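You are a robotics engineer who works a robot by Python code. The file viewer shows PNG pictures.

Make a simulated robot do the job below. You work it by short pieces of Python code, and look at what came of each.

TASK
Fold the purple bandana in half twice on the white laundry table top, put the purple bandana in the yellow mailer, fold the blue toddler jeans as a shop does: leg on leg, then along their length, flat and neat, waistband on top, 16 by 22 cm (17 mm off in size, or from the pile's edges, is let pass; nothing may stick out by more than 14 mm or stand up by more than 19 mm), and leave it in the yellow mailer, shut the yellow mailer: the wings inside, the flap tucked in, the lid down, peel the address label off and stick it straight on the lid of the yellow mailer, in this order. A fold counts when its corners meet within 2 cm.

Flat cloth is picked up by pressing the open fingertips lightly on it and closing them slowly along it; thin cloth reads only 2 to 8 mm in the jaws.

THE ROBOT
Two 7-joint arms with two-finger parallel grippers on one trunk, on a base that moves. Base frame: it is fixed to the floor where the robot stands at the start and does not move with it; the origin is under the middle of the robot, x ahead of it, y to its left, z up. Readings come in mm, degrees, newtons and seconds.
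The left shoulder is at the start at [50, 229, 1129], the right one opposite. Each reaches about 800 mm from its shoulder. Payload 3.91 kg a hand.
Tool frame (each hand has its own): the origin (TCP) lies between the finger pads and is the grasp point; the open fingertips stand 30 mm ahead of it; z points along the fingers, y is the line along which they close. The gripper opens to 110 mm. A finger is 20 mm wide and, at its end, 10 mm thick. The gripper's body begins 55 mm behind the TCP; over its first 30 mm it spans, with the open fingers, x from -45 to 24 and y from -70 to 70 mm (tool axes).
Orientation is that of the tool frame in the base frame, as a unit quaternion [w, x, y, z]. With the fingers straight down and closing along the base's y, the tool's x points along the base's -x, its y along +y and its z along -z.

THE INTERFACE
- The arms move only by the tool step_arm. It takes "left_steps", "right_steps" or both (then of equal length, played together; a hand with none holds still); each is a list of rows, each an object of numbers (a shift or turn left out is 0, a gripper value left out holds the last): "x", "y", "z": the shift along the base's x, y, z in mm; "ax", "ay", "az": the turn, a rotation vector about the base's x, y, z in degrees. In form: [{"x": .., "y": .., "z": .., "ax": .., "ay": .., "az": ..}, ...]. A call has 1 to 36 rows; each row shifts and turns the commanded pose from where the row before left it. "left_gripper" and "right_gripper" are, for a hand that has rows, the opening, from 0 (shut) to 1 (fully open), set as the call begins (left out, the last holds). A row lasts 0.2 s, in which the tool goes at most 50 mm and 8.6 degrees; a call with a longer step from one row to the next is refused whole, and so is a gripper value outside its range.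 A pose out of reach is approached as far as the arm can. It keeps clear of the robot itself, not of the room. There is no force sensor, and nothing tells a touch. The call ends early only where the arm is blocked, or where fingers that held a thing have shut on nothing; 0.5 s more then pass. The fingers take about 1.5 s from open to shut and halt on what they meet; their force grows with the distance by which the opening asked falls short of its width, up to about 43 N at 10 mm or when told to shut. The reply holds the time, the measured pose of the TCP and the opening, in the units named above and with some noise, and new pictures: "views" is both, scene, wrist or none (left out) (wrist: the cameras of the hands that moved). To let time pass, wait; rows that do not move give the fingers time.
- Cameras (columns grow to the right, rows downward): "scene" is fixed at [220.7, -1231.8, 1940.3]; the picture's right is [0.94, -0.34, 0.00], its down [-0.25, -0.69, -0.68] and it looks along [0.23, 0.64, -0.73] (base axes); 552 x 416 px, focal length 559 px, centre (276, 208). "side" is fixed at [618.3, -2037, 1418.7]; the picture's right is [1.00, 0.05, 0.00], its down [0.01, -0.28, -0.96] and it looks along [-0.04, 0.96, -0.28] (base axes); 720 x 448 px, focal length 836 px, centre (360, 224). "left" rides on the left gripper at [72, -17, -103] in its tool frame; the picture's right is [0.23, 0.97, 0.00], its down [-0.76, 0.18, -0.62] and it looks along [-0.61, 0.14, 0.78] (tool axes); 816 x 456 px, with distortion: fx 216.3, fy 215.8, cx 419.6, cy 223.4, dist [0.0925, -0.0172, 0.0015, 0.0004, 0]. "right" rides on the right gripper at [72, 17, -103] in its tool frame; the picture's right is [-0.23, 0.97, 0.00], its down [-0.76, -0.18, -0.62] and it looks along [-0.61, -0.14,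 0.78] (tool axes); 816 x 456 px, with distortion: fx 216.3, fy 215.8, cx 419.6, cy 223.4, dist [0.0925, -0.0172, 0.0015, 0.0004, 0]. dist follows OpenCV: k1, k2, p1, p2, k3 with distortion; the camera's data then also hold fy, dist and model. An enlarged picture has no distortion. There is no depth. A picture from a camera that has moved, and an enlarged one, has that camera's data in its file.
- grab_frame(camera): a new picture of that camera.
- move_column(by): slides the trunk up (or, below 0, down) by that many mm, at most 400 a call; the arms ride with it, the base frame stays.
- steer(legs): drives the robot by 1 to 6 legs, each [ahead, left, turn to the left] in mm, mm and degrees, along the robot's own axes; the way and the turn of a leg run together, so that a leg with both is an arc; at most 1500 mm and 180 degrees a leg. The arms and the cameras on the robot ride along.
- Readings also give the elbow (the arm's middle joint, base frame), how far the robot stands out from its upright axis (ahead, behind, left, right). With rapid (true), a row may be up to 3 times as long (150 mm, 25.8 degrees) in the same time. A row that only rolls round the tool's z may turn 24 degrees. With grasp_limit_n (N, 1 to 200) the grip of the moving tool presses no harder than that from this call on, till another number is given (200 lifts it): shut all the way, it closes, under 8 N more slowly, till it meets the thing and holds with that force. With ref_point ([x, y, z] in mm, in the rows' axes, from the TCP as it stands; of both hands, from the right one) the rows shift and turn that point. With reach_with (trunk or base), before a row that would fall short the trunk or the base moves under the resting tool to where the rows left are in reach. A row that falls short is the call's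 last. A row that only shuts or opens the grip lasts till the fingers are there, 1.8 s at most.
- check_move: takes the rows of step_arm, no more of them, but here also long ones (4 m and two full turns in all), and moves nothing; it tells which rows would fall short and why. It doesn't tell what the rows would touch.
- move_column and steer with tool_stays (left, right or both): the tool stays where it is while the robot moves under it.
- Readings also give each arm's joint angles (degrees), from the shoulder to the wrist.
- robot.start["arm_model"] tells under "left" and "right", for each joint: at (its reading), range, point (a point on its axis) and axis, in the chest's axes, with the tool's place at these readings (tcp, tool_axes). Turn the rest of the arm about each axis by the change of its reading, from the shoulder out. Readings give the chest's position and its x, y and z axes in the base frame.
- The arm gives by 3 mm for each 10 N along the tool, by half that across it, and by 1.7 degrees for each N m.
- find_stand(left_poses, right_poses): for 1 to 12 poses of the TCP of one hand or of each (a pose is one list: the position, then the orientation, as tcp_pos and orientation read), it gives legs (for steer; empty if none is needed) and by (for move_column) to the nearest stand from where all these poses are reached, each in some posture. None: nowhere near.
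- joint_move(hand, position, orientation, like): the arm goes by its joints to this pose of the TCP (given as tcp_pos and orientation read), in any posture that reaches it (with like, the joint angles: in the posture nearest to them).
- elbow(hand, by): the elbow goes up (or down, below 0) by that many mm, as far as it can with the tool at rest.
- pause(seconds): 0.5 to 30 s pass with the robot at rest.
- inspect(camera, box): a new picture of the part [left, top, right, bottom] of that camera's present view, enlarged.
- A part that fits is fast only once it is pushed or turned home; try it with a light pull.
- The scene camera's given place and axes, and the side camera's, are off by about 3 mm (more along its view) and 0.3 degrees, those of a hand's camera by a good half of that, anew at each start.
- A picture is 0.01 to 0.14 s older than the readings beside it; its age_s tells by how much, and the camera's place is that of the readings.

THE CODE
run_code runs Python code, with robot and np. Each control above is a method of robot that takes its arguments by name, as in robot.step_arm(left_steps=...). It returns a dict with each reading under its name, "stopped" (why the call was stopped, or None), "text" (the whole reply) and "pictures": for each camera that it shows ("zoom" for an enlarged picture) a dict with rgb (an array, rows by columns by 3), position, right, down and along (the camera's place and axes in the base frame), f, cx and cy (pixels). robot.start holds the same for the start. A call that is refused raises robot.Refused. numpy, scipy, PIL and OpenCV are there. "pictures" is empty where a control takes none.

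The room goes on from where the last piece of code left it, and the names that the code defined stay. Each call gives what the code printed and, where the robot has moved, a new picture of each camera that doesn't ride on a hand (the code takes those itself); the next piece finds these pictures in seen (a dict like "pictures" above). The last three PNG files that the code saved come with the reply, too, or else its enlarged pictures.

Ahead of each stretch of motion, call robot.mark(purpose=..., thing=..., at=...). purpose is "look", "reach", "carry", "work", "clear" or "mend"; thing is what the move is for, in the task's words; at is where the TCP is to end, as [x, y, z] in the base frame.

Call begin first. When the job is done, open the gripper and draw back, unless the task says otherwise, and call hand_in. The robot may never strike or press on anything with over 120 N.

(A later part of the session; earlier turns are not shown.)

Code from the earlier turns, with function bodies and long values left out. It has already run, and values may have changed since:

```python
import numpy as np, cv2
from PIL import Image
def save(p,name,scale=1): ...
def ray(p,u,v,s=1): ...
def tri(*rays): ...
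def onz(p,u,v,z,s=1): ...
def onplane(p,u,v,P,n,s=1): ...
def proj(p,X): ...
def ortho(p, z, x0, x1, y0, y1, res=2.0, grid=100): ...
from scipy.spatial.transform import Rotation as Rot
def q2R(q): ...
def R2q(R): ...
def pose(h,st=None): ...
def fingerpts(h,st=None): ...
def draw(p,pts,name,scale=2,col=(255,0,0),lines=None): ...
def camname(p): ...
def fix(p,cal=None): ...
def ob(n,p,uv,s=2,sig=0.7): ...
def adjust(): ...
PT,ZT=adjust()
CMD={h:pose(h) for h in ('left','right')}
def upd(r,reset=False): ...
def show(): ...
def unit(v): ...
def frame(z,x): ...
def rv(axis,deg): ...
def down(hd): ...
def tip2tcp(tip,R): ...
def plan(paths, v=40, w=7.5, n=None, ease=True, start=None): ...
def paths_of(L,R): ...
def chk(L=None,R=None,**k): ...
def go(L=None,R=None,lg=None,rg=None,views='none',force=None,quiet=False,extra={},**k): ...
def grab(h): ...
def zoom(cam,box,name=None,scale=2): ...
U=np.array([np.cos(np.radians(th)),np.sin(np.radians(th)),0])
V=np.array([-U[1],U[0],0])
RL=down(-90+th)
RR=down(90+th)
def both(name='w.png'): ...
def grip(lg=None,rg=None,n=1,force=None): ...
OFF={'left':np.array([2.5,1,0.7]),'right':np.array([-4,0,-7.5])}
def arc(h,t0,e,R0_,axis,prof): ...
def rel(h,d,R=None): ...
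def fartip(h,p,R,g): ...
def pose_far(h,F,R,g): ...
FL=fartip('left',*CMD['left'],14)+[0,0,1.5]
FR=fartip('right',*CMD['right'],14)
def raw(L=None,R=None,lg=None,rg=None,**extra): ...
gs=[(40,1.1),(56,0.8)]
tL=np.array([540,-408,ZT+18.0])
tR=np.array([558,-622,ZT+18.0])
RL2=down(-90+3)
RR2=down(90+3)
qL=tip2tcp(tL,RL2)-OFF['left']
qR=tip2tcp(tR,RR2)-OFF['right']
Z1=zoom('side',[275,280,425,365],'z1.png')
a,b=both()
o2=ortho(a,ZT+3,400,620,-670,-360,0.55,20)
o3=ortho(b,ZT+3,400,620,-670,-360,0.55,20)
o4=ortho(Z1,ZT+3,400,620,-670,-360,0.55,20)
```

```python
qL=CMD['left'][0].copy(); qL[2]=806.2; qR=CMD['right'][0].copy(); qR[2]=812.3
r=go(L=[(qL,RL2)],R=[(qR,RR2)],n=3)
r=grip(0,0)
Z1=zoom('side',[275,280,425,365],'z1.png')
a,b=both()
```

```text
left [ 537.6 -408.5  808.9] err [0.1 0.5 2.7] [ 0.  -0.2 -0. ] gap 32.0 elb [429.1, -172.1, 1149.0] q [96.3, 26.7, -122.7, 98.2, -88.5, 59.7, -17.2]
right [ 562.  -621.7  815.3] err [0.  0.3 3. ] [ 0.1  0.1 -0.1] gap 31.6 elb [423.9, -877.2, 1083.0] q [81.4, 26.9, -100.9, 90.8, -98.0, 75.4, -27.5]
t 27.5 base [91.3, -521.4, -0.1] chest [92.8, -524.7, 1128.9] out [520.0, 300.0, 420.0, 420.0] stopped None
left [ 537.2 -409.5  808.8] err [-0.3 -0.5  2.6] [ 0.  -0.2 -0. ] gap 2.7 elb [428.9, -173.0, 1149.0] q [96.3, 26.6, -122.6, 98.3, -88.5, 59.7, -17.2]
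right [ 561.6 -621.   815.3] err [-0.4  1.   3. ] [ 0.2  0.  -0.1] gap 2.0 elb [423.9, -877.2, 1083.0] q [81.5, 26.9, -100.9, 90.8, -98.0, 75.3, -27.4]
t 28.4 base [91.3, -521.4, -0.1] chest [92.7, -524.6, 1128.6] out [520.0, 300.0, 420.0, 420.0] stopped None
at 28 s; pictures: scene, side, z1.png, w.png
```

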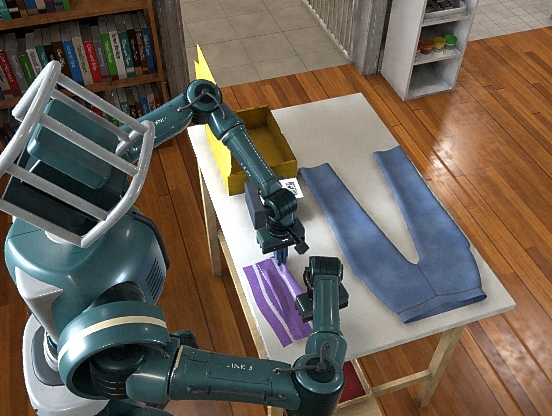

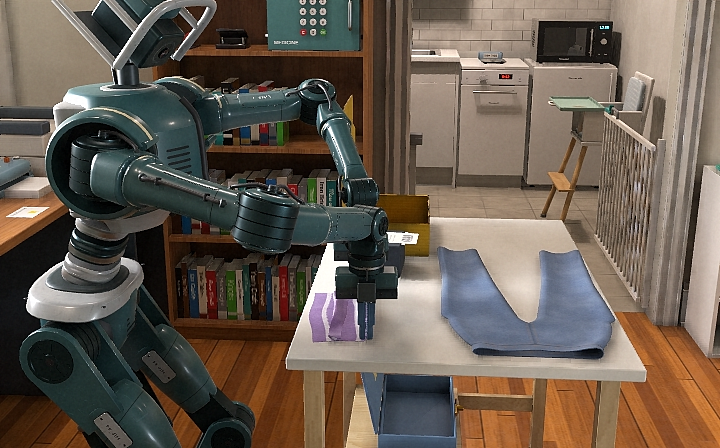

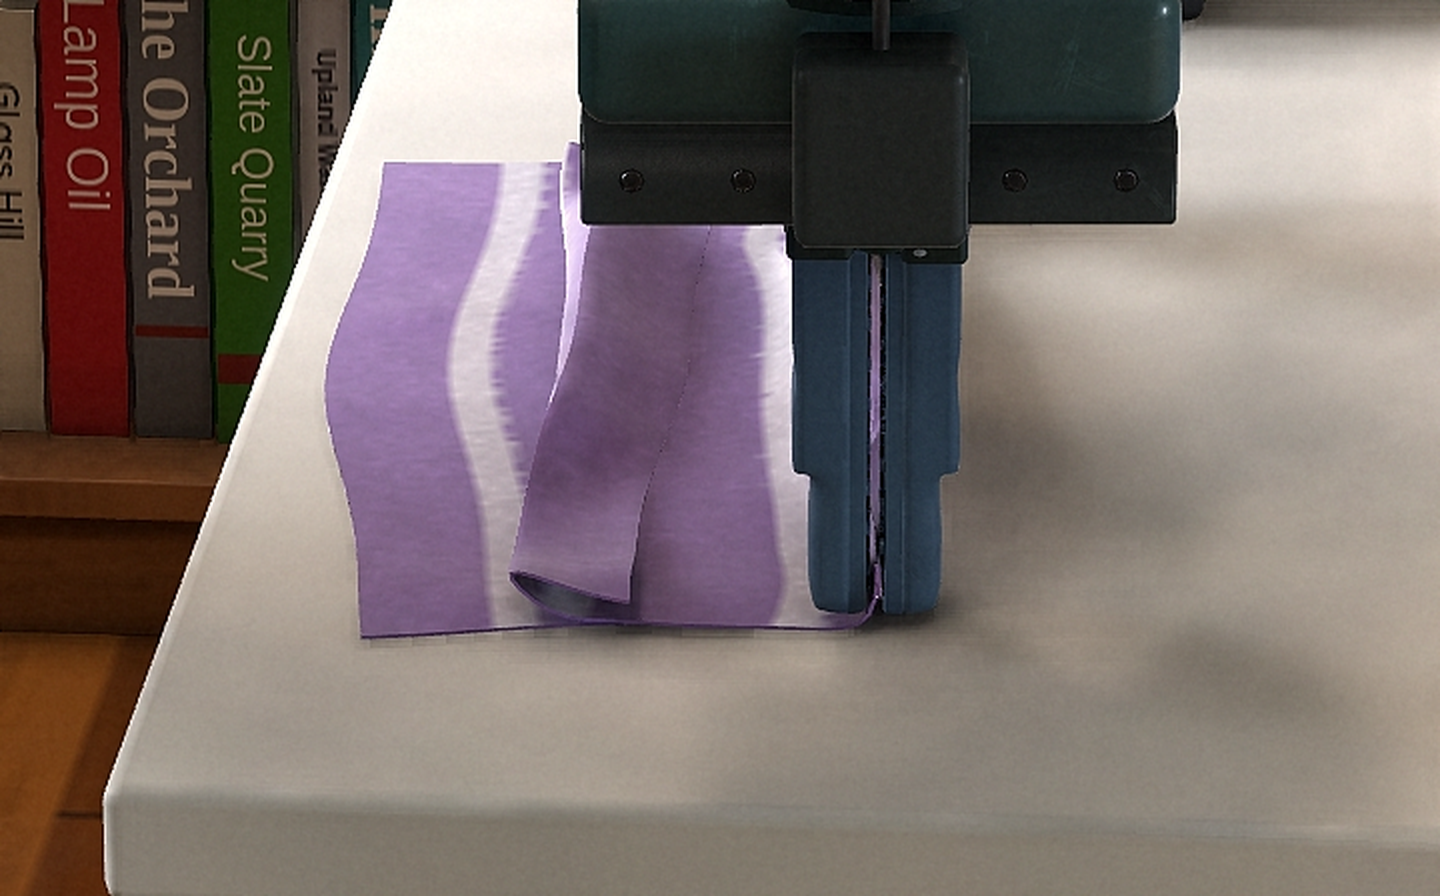

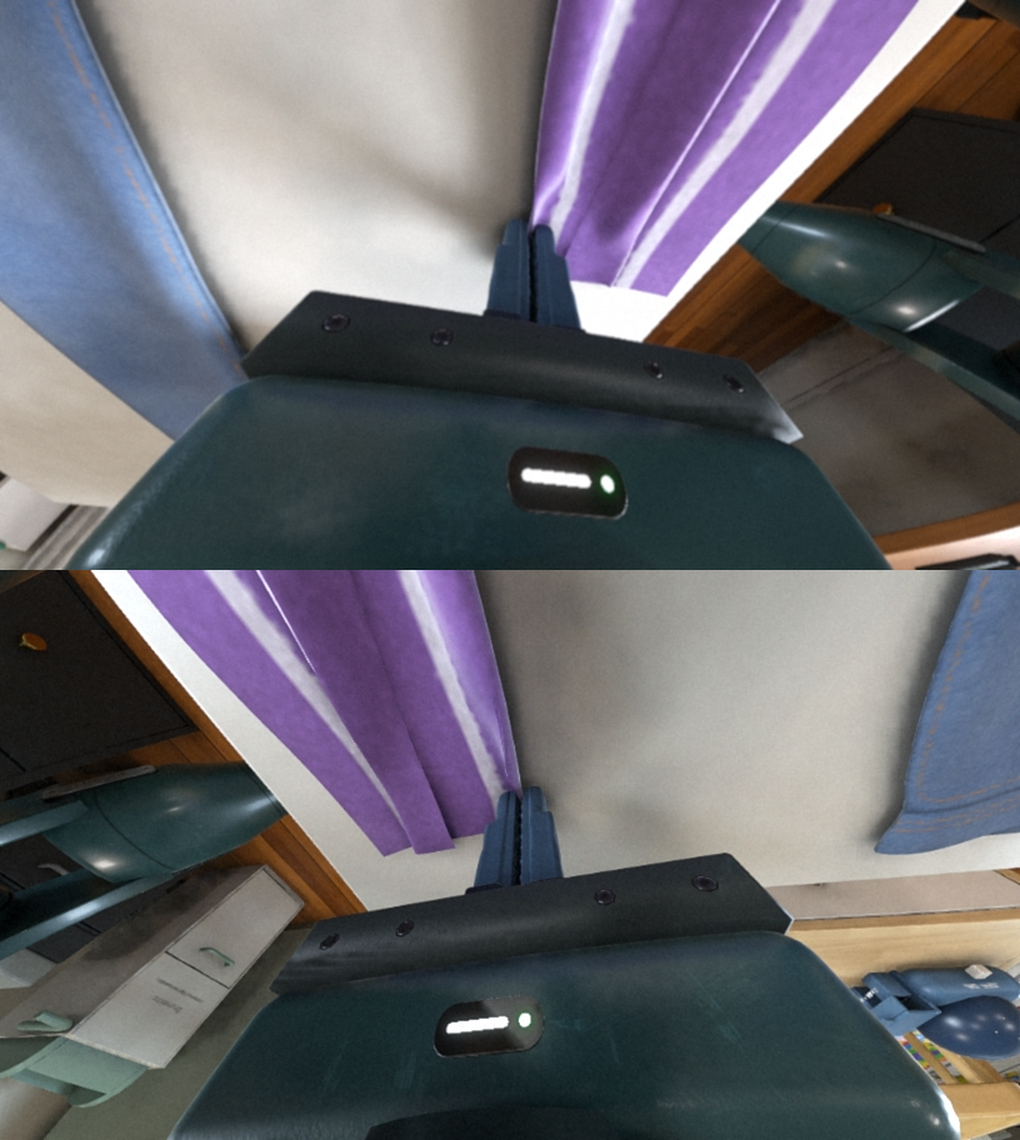

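```python
RL3=down(-90); RR3=down(90)
def T(h,tip,R): return (tip2tcp(tip,R)-OFF[h],R)
robot.mark(purpose='mend',thing='purple bandana',at=[538,-409,912])
r=go(L=[T('left',[535,-408,ZT+50],RL2),T('left',[545,-408,ZT+104],RL3)],R=[T('right',[545,-622,ZT+50],RR2),T('right',[545,-623,ZT+104],RR3)],v=22)
Z1=zoom('side',[275,255,425,365],'z1.png')
Z2=zoom('scene',[215,200,365,360],'z2.png')
a,b=both()
```

```text
left [ 542.6 -408.5  910.9] err [0.1 0.5 0. ] [0.  0.2 0.2] gap 2.4 elb [412.0, -156.9, 1201.8] q [107.3, 29.9, -117.1, 101.9, -78.0, 69.7, -23.6]
right [ 549.  -622.2  919.3] err [0.  0.8 0.2] [-0.1 -0.1  0.3] gap 2.0 elb [421.2, -892.9, 1131.1] q [91.1, 30.2, -94.7, 98.9, -89.9, 85.8, -21.7]
t 30.3 base [91.3, -521.4, -0.1] chest [93.7, -524.5, 1127.6] out [510.0, 300.0, 440.0, 420.0] stopped None
at 31 s; pictures: scene, side, z1.png, z2.png, w.png
```

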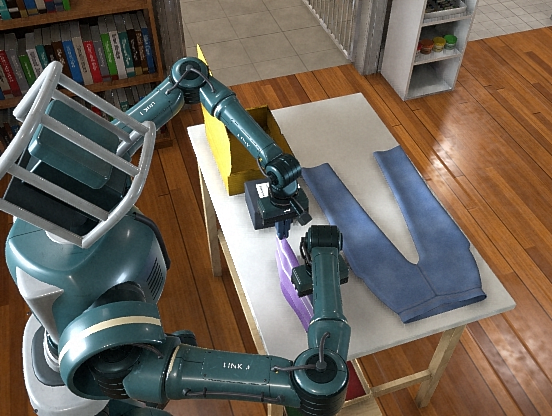

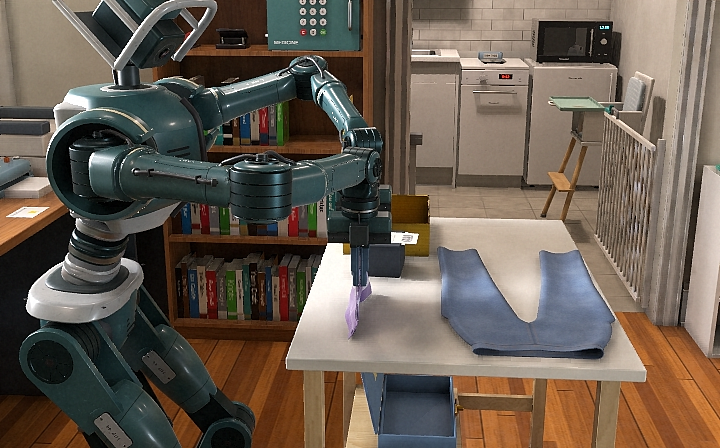

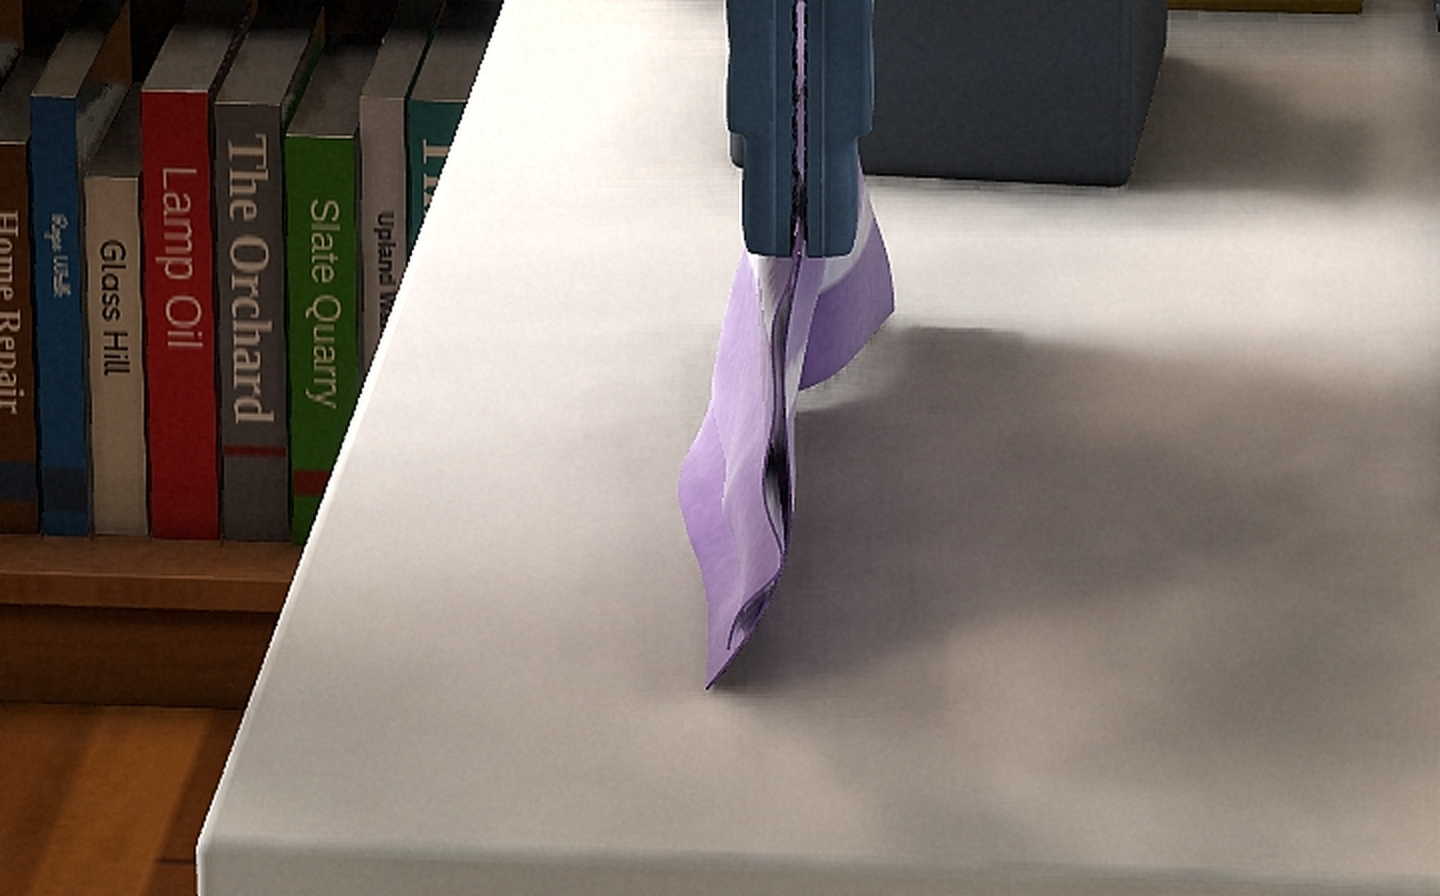

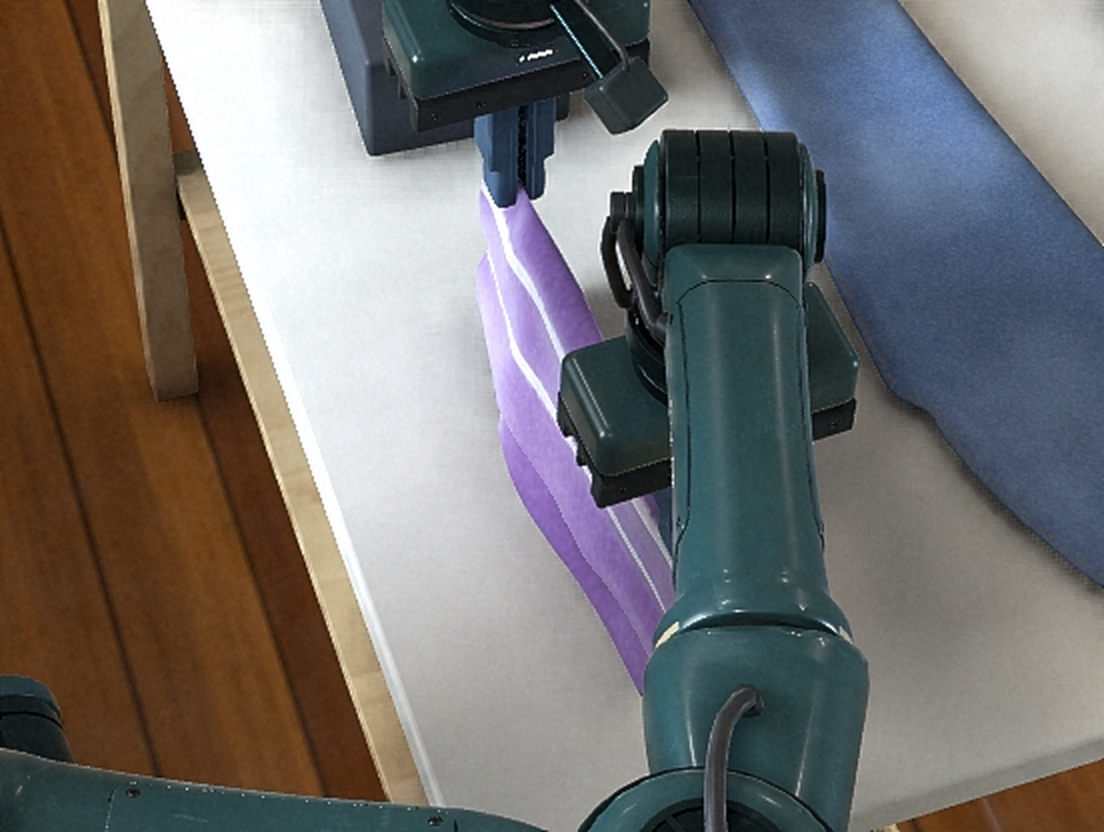

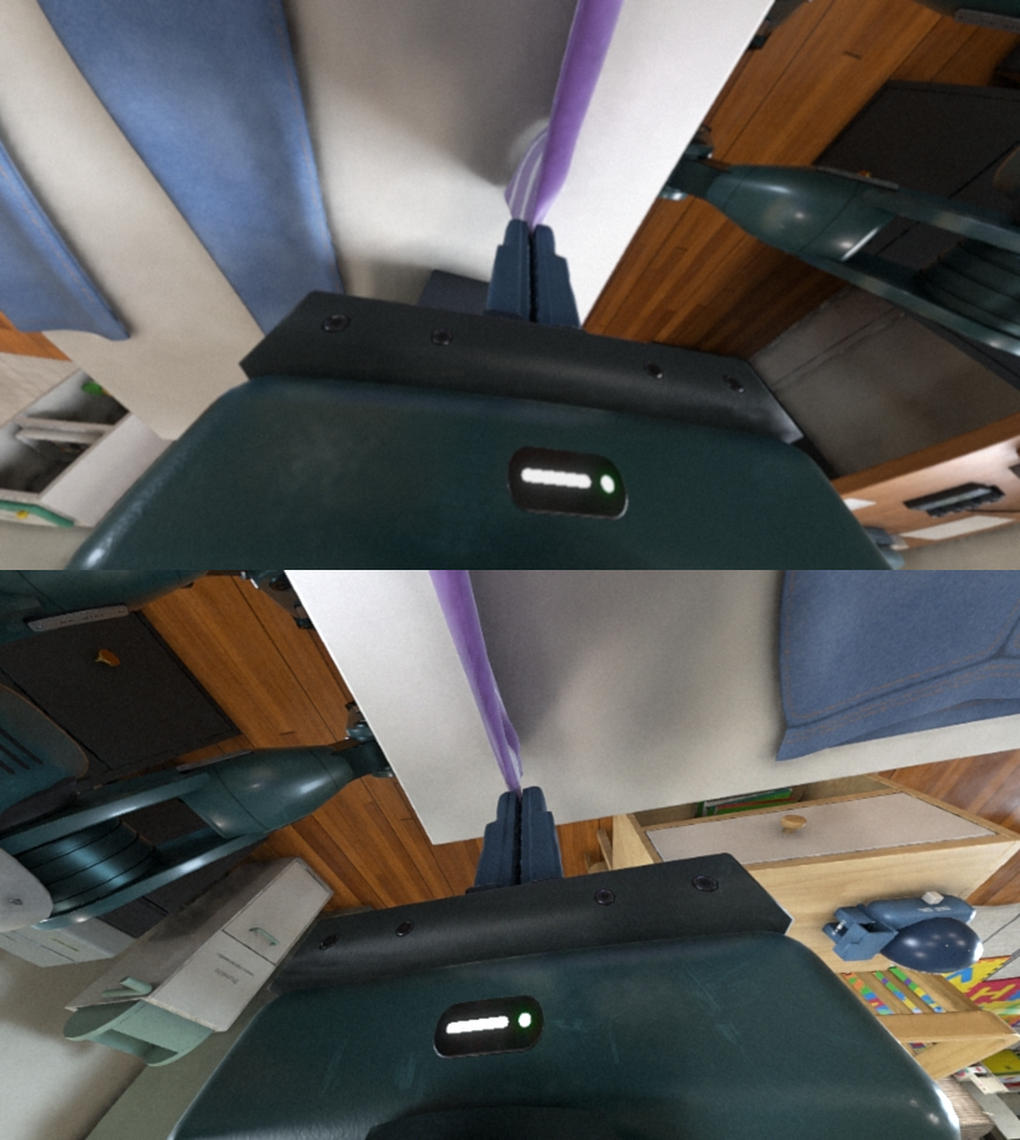

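```python
Y=np.array([0,1.,0]); X=np.array([1.,0,0])
prof=[(562,96,0),(585,84,3),(612,60,8),(634,30,13),(645,7,15)]
KL=[T('left',[x,-408,ZT+z],rv(Y,a)@RL3) for x,z,a in prof]; KR=[T('right',[x,-623,ZT+z],rv(Y,a)@RR3) for x,z,a in prof]
robot.mark(purpose='work',thing='purple bandana',at=KL[-1][0].tolist())
r=chk(L=KL,R=KR,v=18)
if 'every row' in r['text']:
    r=go(L=KL,R=KR,v=18)
Z1=zoom('side',[300,270,450,365],'z1.png')
Z2=zoom('scene',[235,215,385,360],'z2.png')
a,b=both()
```

```text
10 rows: every row is in reach
left [ 649.3 -409.   813.2] err [-1.   0.   0.3] [ 0.1 -0.4 -0. ] gap 2.4 elb [451.9, -267.0, 1094.9] q [85.5, 8.9, -113.7, 44.5, -67.1, 82.2, -57.9]
right [ 656.7 -622.1  821.8] err [-0.1  0.9  0.7] [ 0.  -0.1  0.1] gap 2.0 elb [448.1, -763.2, 1069.0] q [79.6, 5.3, -95.7, 37.5, -83.2, 90.4, -58.3]
t 33.3 base [91.3, -521.4, -0.1] chest [93.5, -524.6, 1127.6] out [660.0, 300.0, 330.0, 300.0] stopped None
at 33 s; pictures: scene, side, z1.png, z2.png, w.png
```

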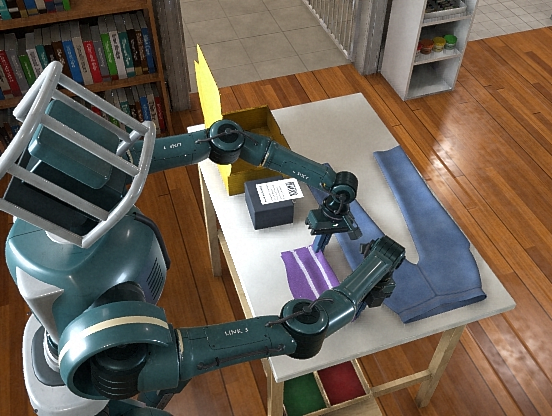

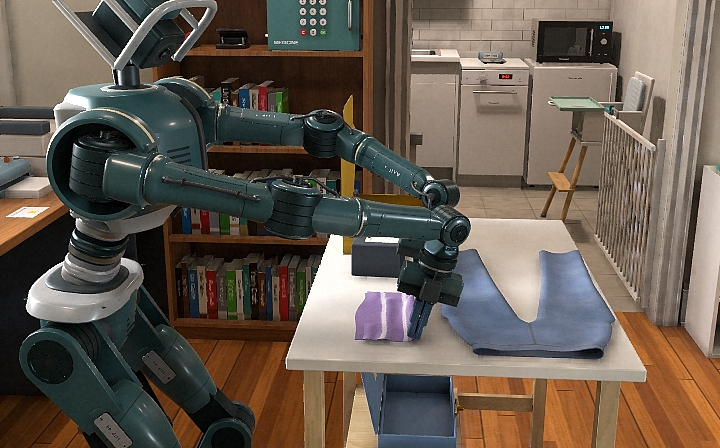

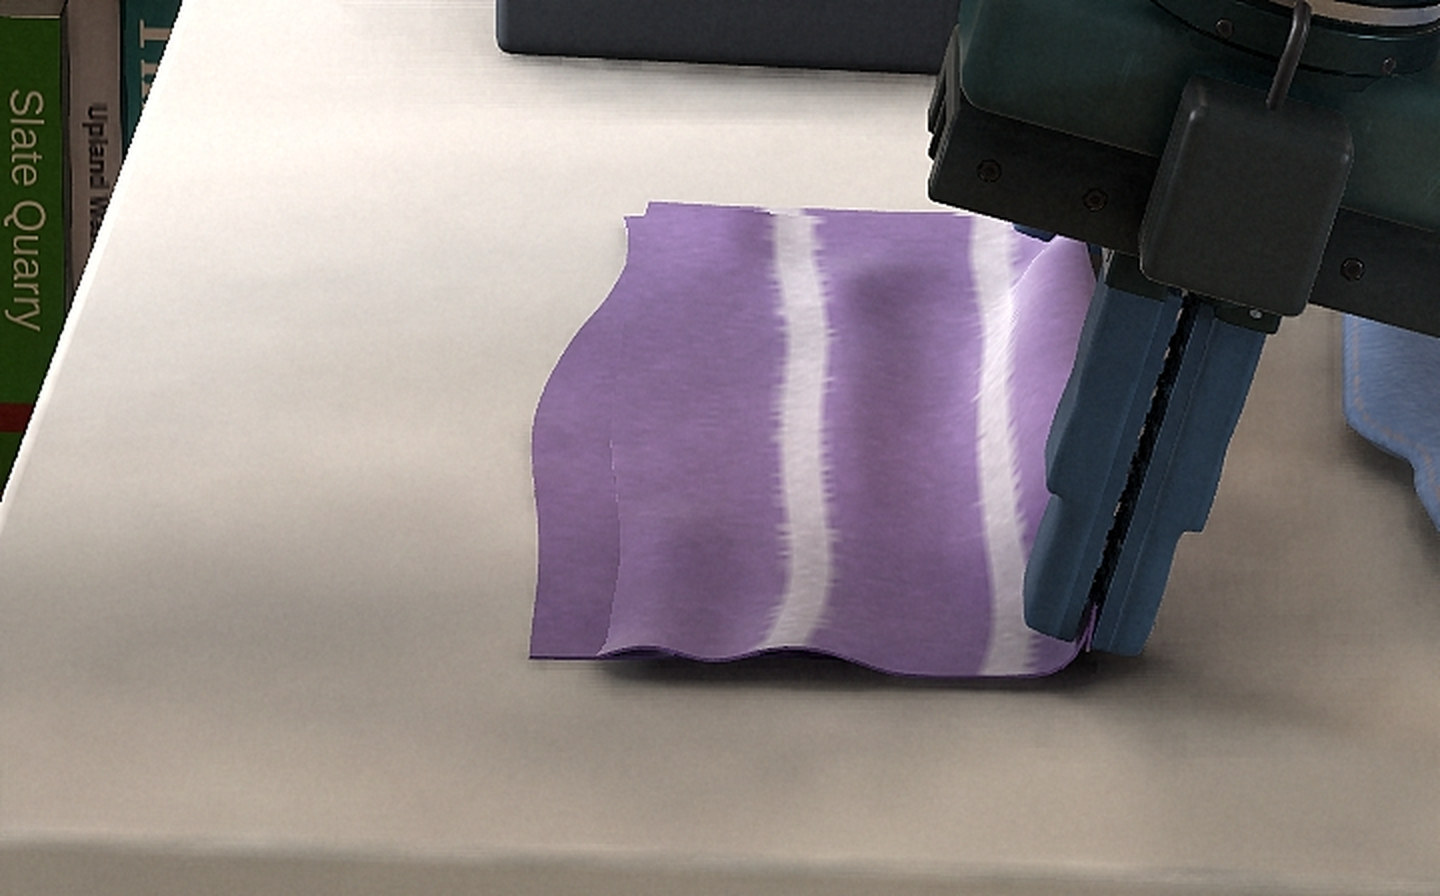

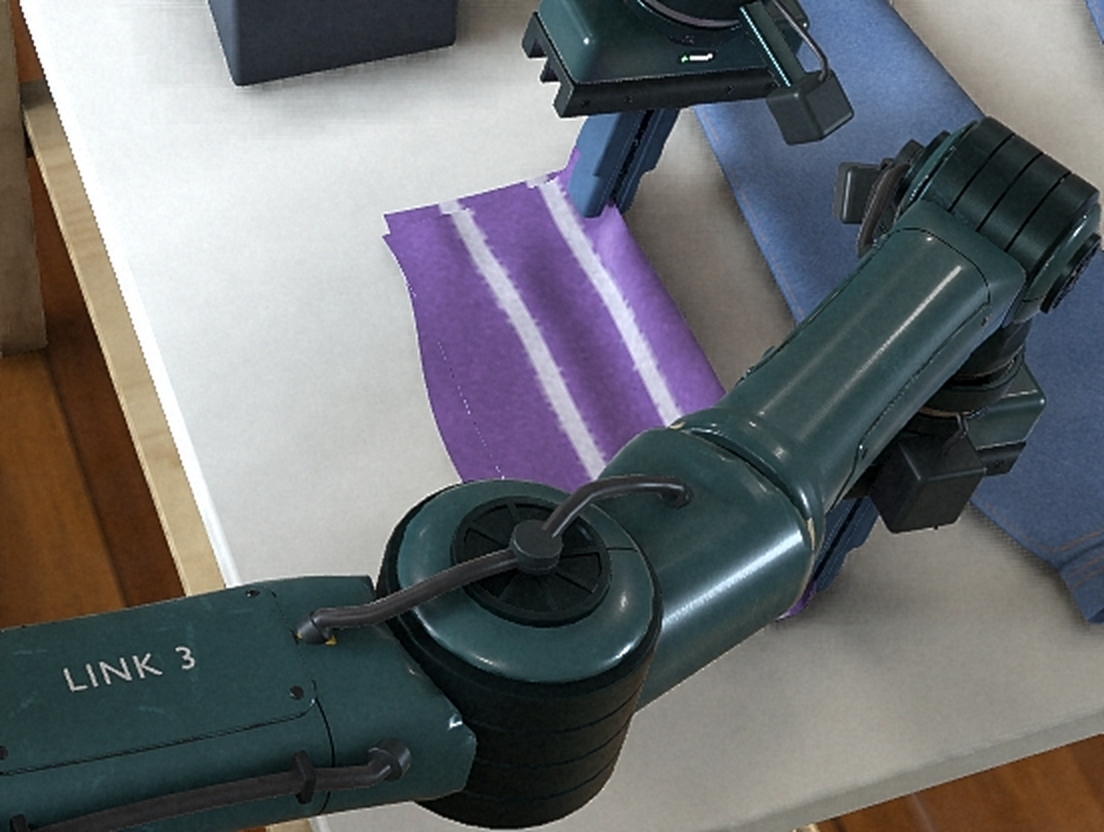

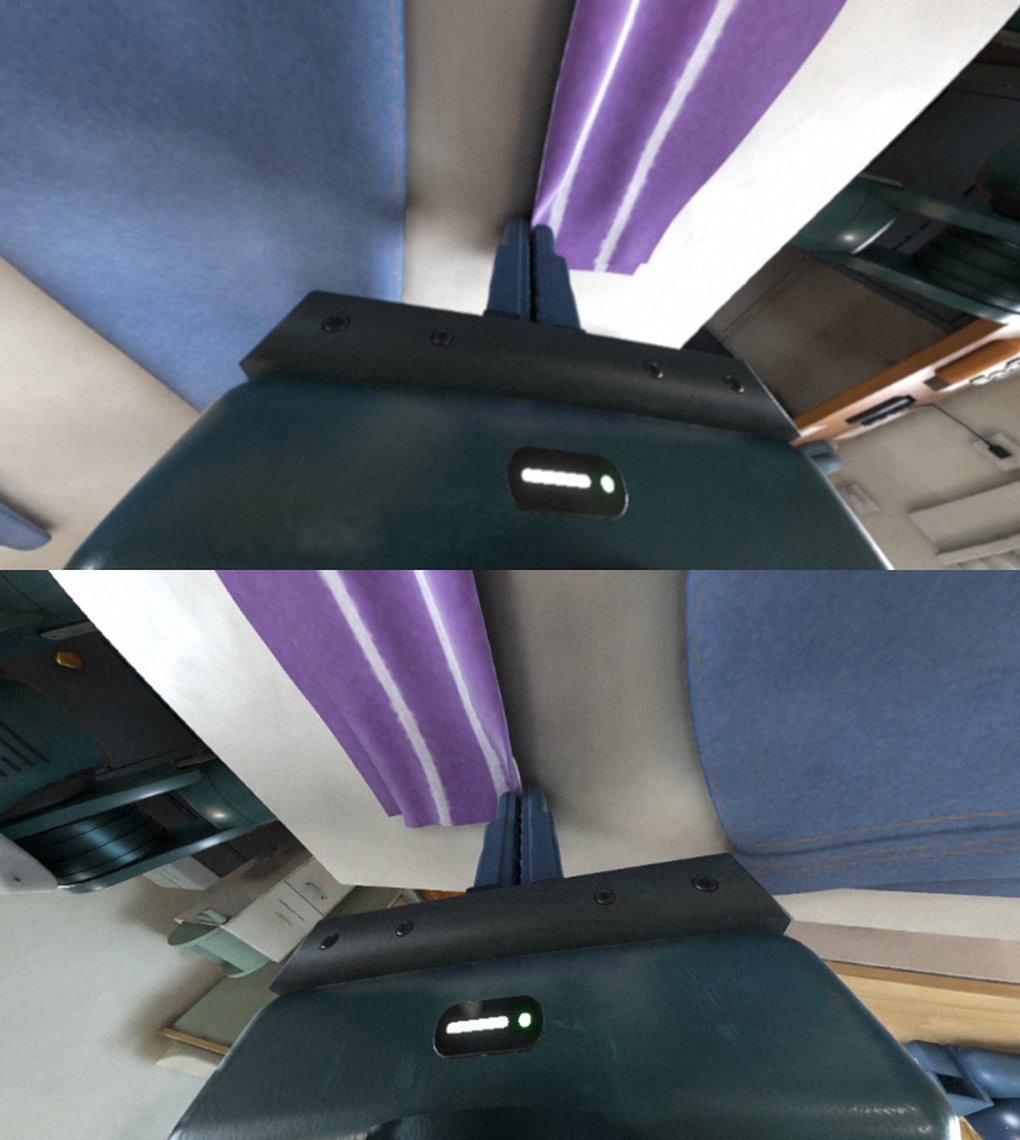

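```python
robot.mark(purpose='clear',thing='purple bandana',at=rel('left',[0,0,50])[0].tolist())
r=go(L=[rel('left',[3,0,4]),rel('left',[8,0,22],rv(Y,10)@RL3),rel('left',[-5,0,55],rv(Y,3)@RL3)],R=[rel('right',[3,0,4]),rel('right',[8,0,22],rv(Y,10)@RR3),rel('right',[-25,-10,60],rv(Y,3)@RR3)],lg=36,rg=36,v=14)
Z1=zoom('side',[330,280,450,355],'z1.png')
Z2=zoom('scene',[255,230,365,345])
a,b=both()
B=(500,700,-670,-360,0.55,20)
Image.fromarray(np.vstack([np.hstack([ortho(Z2,ZT+2,*B),ortho(Z1,ZT+2,*B)]),np.hstack([ortho(a,ZT+2,*B),ortho(b,ZT+2,*B)])])).save('o1.png')
```

```text
left [ 646.2 -409.   867.6] err [ 0.9  0.  -0.3] [ 0.2 -0.2  0.1] gap 35.4 elb [444.1, -218.9, 1155.1] q [96.6, 17.8, -116.7, 67.8, -72.0, 72.1, -44.7]
right [ 631.2 -632.3  881.3] err [-0.6  0.7  0.2] [ 0.2 -0.3  0.2] gap 36.0 elb [436.8, -851.0, 1111.1] q [86.8, 21.8, -95.7, 72.7, -88.6, 84.1, -39.5]
t 35.3 base [91.3, -521.4, -0.1] chest [93.8, -524.4, 1129.4] out [620.0, 300.0, 380.0, 390.0] stopped None
at 35 s; pictures: scene, side, z1.png, w.png, o1.png
```

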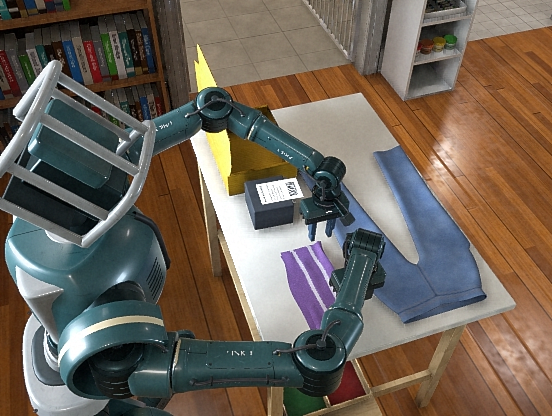

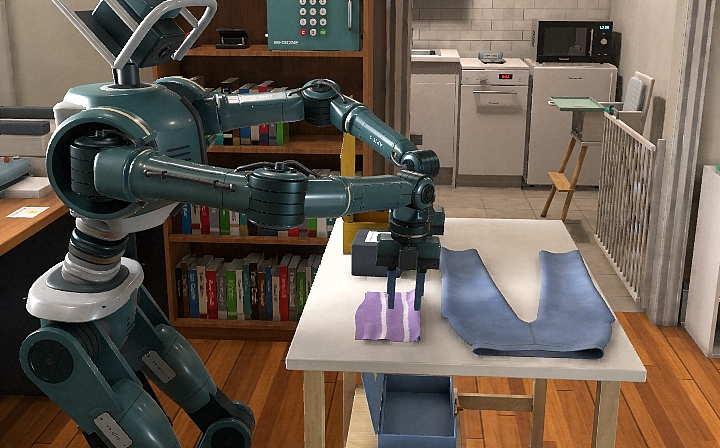

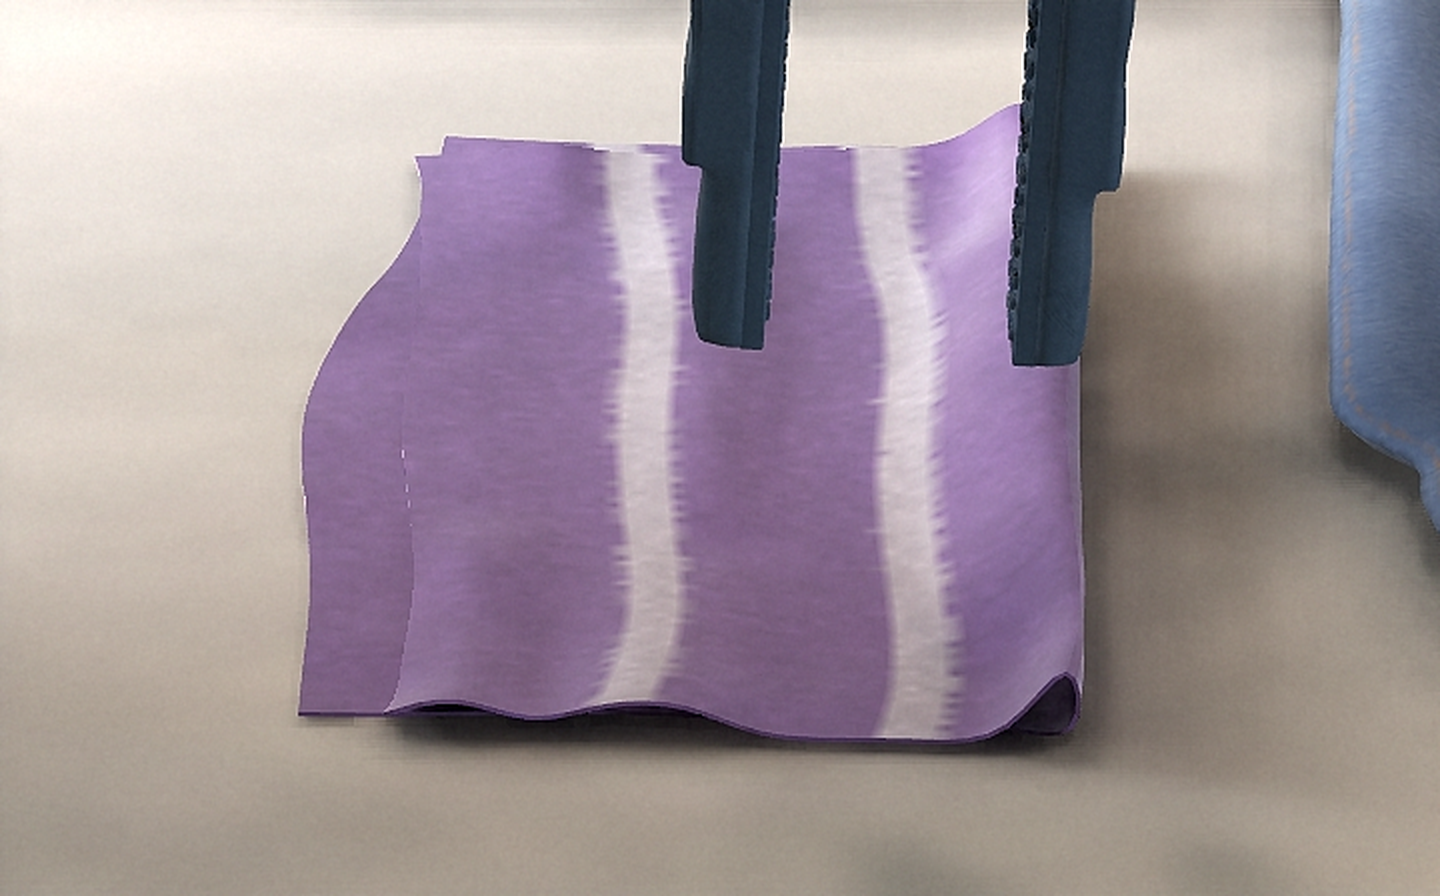

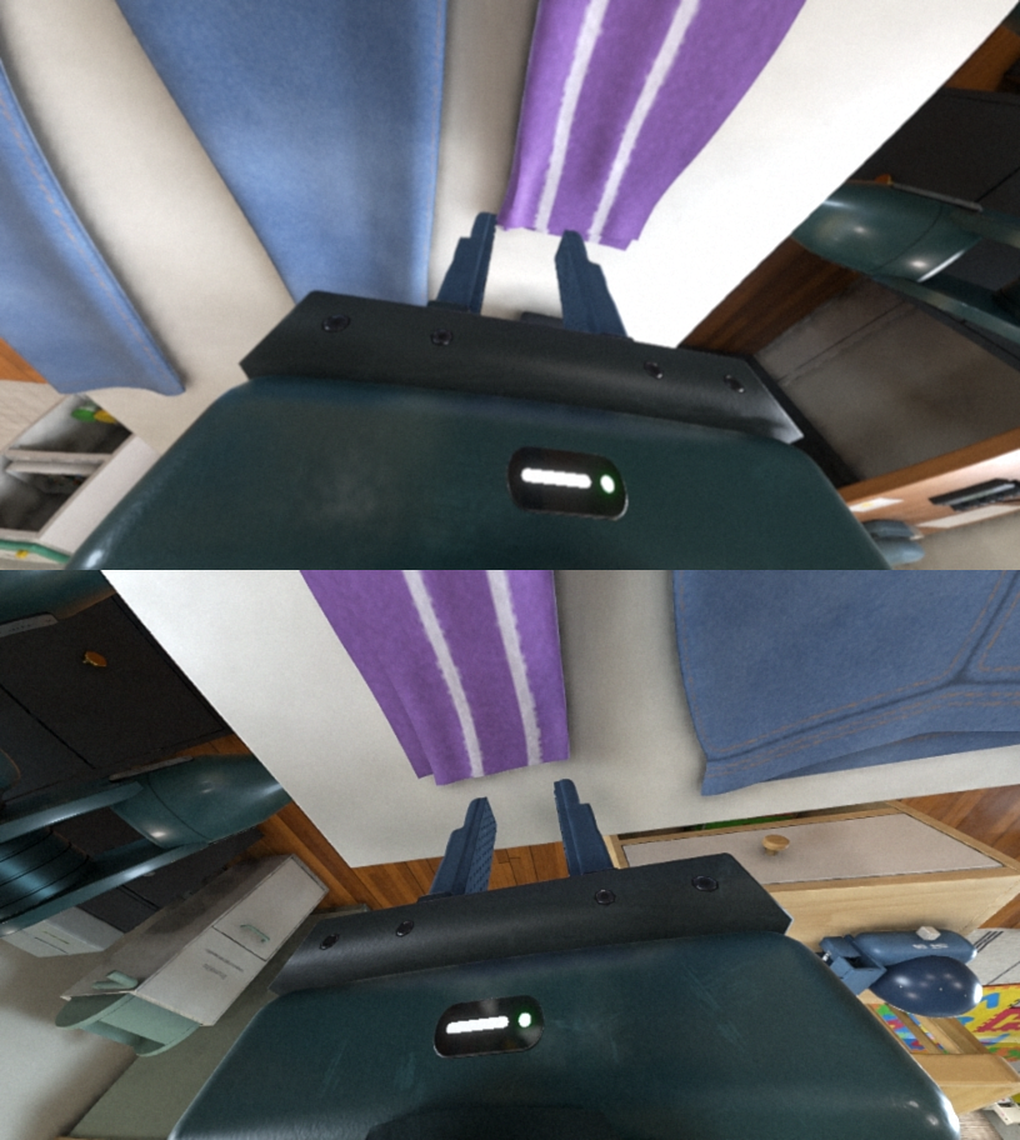

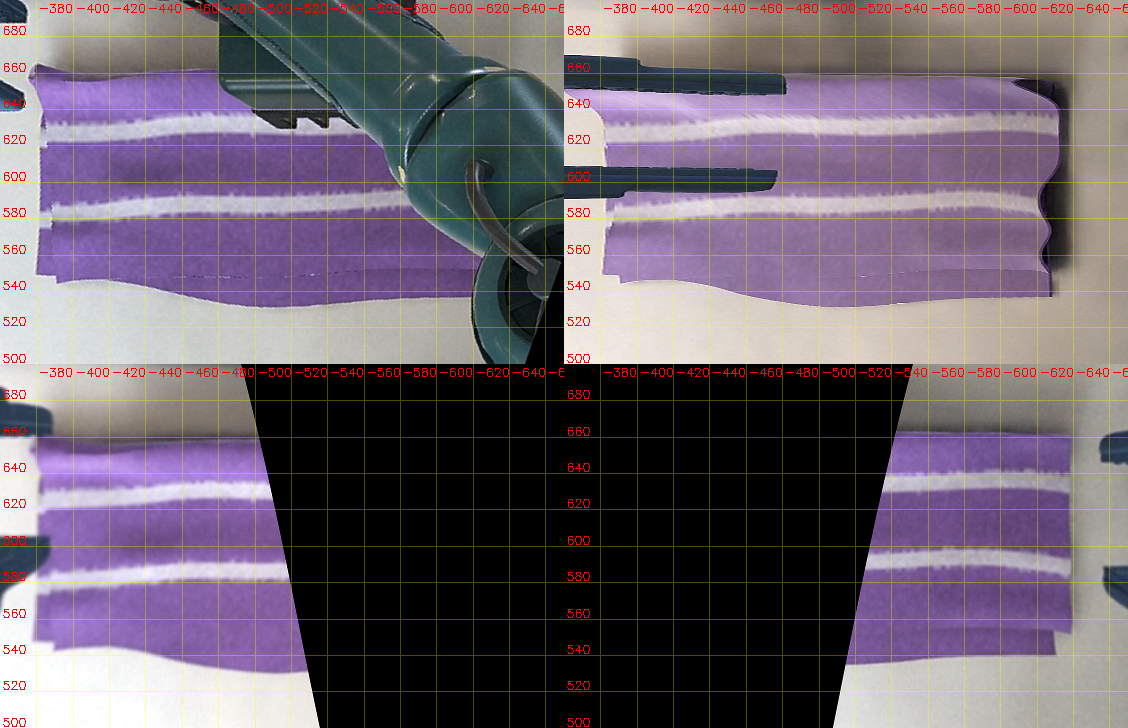

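```python
robot.mark(purpose='reach',thing='purple bandana',at=[706,-439,868])
r=upd(robot.steer(legs=[[60,-30,0]]),True); show()
ym=-509
def pair(y,z,t=12,xn=563,xf=645,roll=0):
    Rn=rv(X,roll)@rv(Y,-t)@down(180); Rf=rv(X,roll)@rv(Y,t)@down(0)
    return T('left',[xn,y,ZT+z],Rn),T('right',[xf,y,ZT+z],Rf)
for t in (8,12):
    hl,hr=pair(ym,16,t)
    midL=T('left',[560,-440,ZT+55],rv(Y,-t/2)@down(-150)); midR=T('right',[680,-590,ZT+55],rv(Y,t/2)@down(30))
    r=chk(L=[midL,hl],R=[midR,hr])
```

```text
left [ 693.1 -432.8  867.8] err [0. 0. 0.] [0. 0. 0.] gap 35.4 elb [491.9, -241.9, 1155.0] q [96.7, 17.9, -116.7, 68.1, -72.1, 72.1, -44.6]
right [ 679.2 -656.8  881.3] err [0. 0. 0.] [0. 0. 0.] gap 36.0 elb [485.1, -875.7, 1110.9] q [86.8, 21.8, -95.7, 72.6, -88.5, 84.1, -39.6]
t 39.0 base [140.8, -549.3, -0.1] chest [141.7, -548.6, 1129.4] out [610.0, 300.0, 380.0, 390.0] stopped stopped in leg 1: the robot was blocked (the scanner: something stands in the base's way); the commanded pose is now the measured one
14 rows: every row is in reach
14 rows: every row is in reach
at 39 s; pictures: scene, side
```

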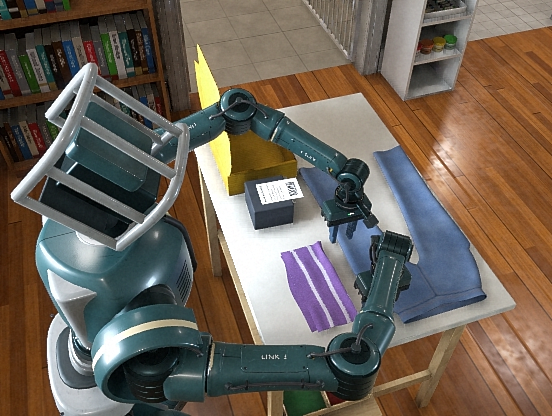

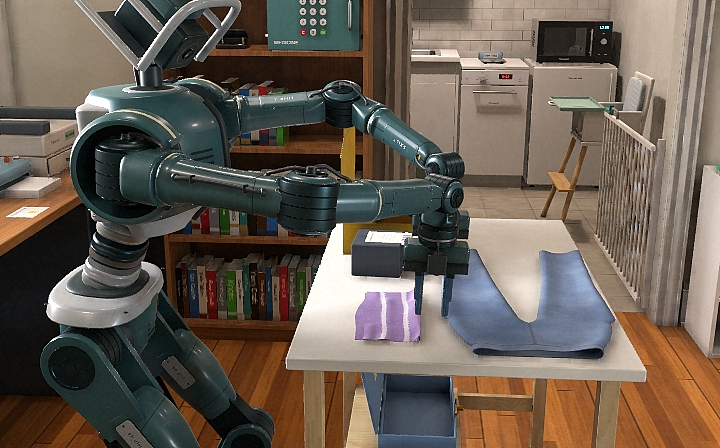

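```python
t=10
hl,hr=pair(ym,14,t)
midL=T('left',[560,-440,ZT+55],rv(Y,-t/2)@down(-150)); midR=T('right',[685,-590,ZT+55],rv(Y,t/2)@down(30))
robot.mark(purpose='reach',thing='purple bandana',at=hl[0].tolist())
r=go(L=[midL,hl],R=[midR,hr],lg=40,rg=40)
Z1=zoom('side',[330,240,470,355])
F=np.r_[fingerpts('left')+OFF['left'],fingerpts('right')+OFF['right']]; draw(Z1,F,'z1.png')
Z2=zoom('scene',[255,230,365,345]); draw(Z2,F,'z2.png')
a,b=both()
```

```text
left [ 554.9 -509.4  821. ] err [-0.4  0.6  0.6] [-0.2  0.2  0.2] gap 39.4 elb [494.1, -254.1, 1164.7] q [99.1, 15.5, -123.0, 106.1, -100.9, 58.4, -85.7]
right [ 653.6 -509.3  829.1] err [-0.6 -0.3  0.5] [-0.3 -0.1  0.3] gap 39.8 elb [492.8, -730.9, 1074.0] q [80.3, -5.2, -96.8, 47.2, -85.5, 85.4, 51.8]
t 43.0 base [140.8, -549.3, -0.1] chest [141.5, -548.7, 1128.1] out [630.0, 300.0, 360.0, 300.0] stopped None
at 43 s; pictures: scene, side, z1.png, z2.png, w.png
```

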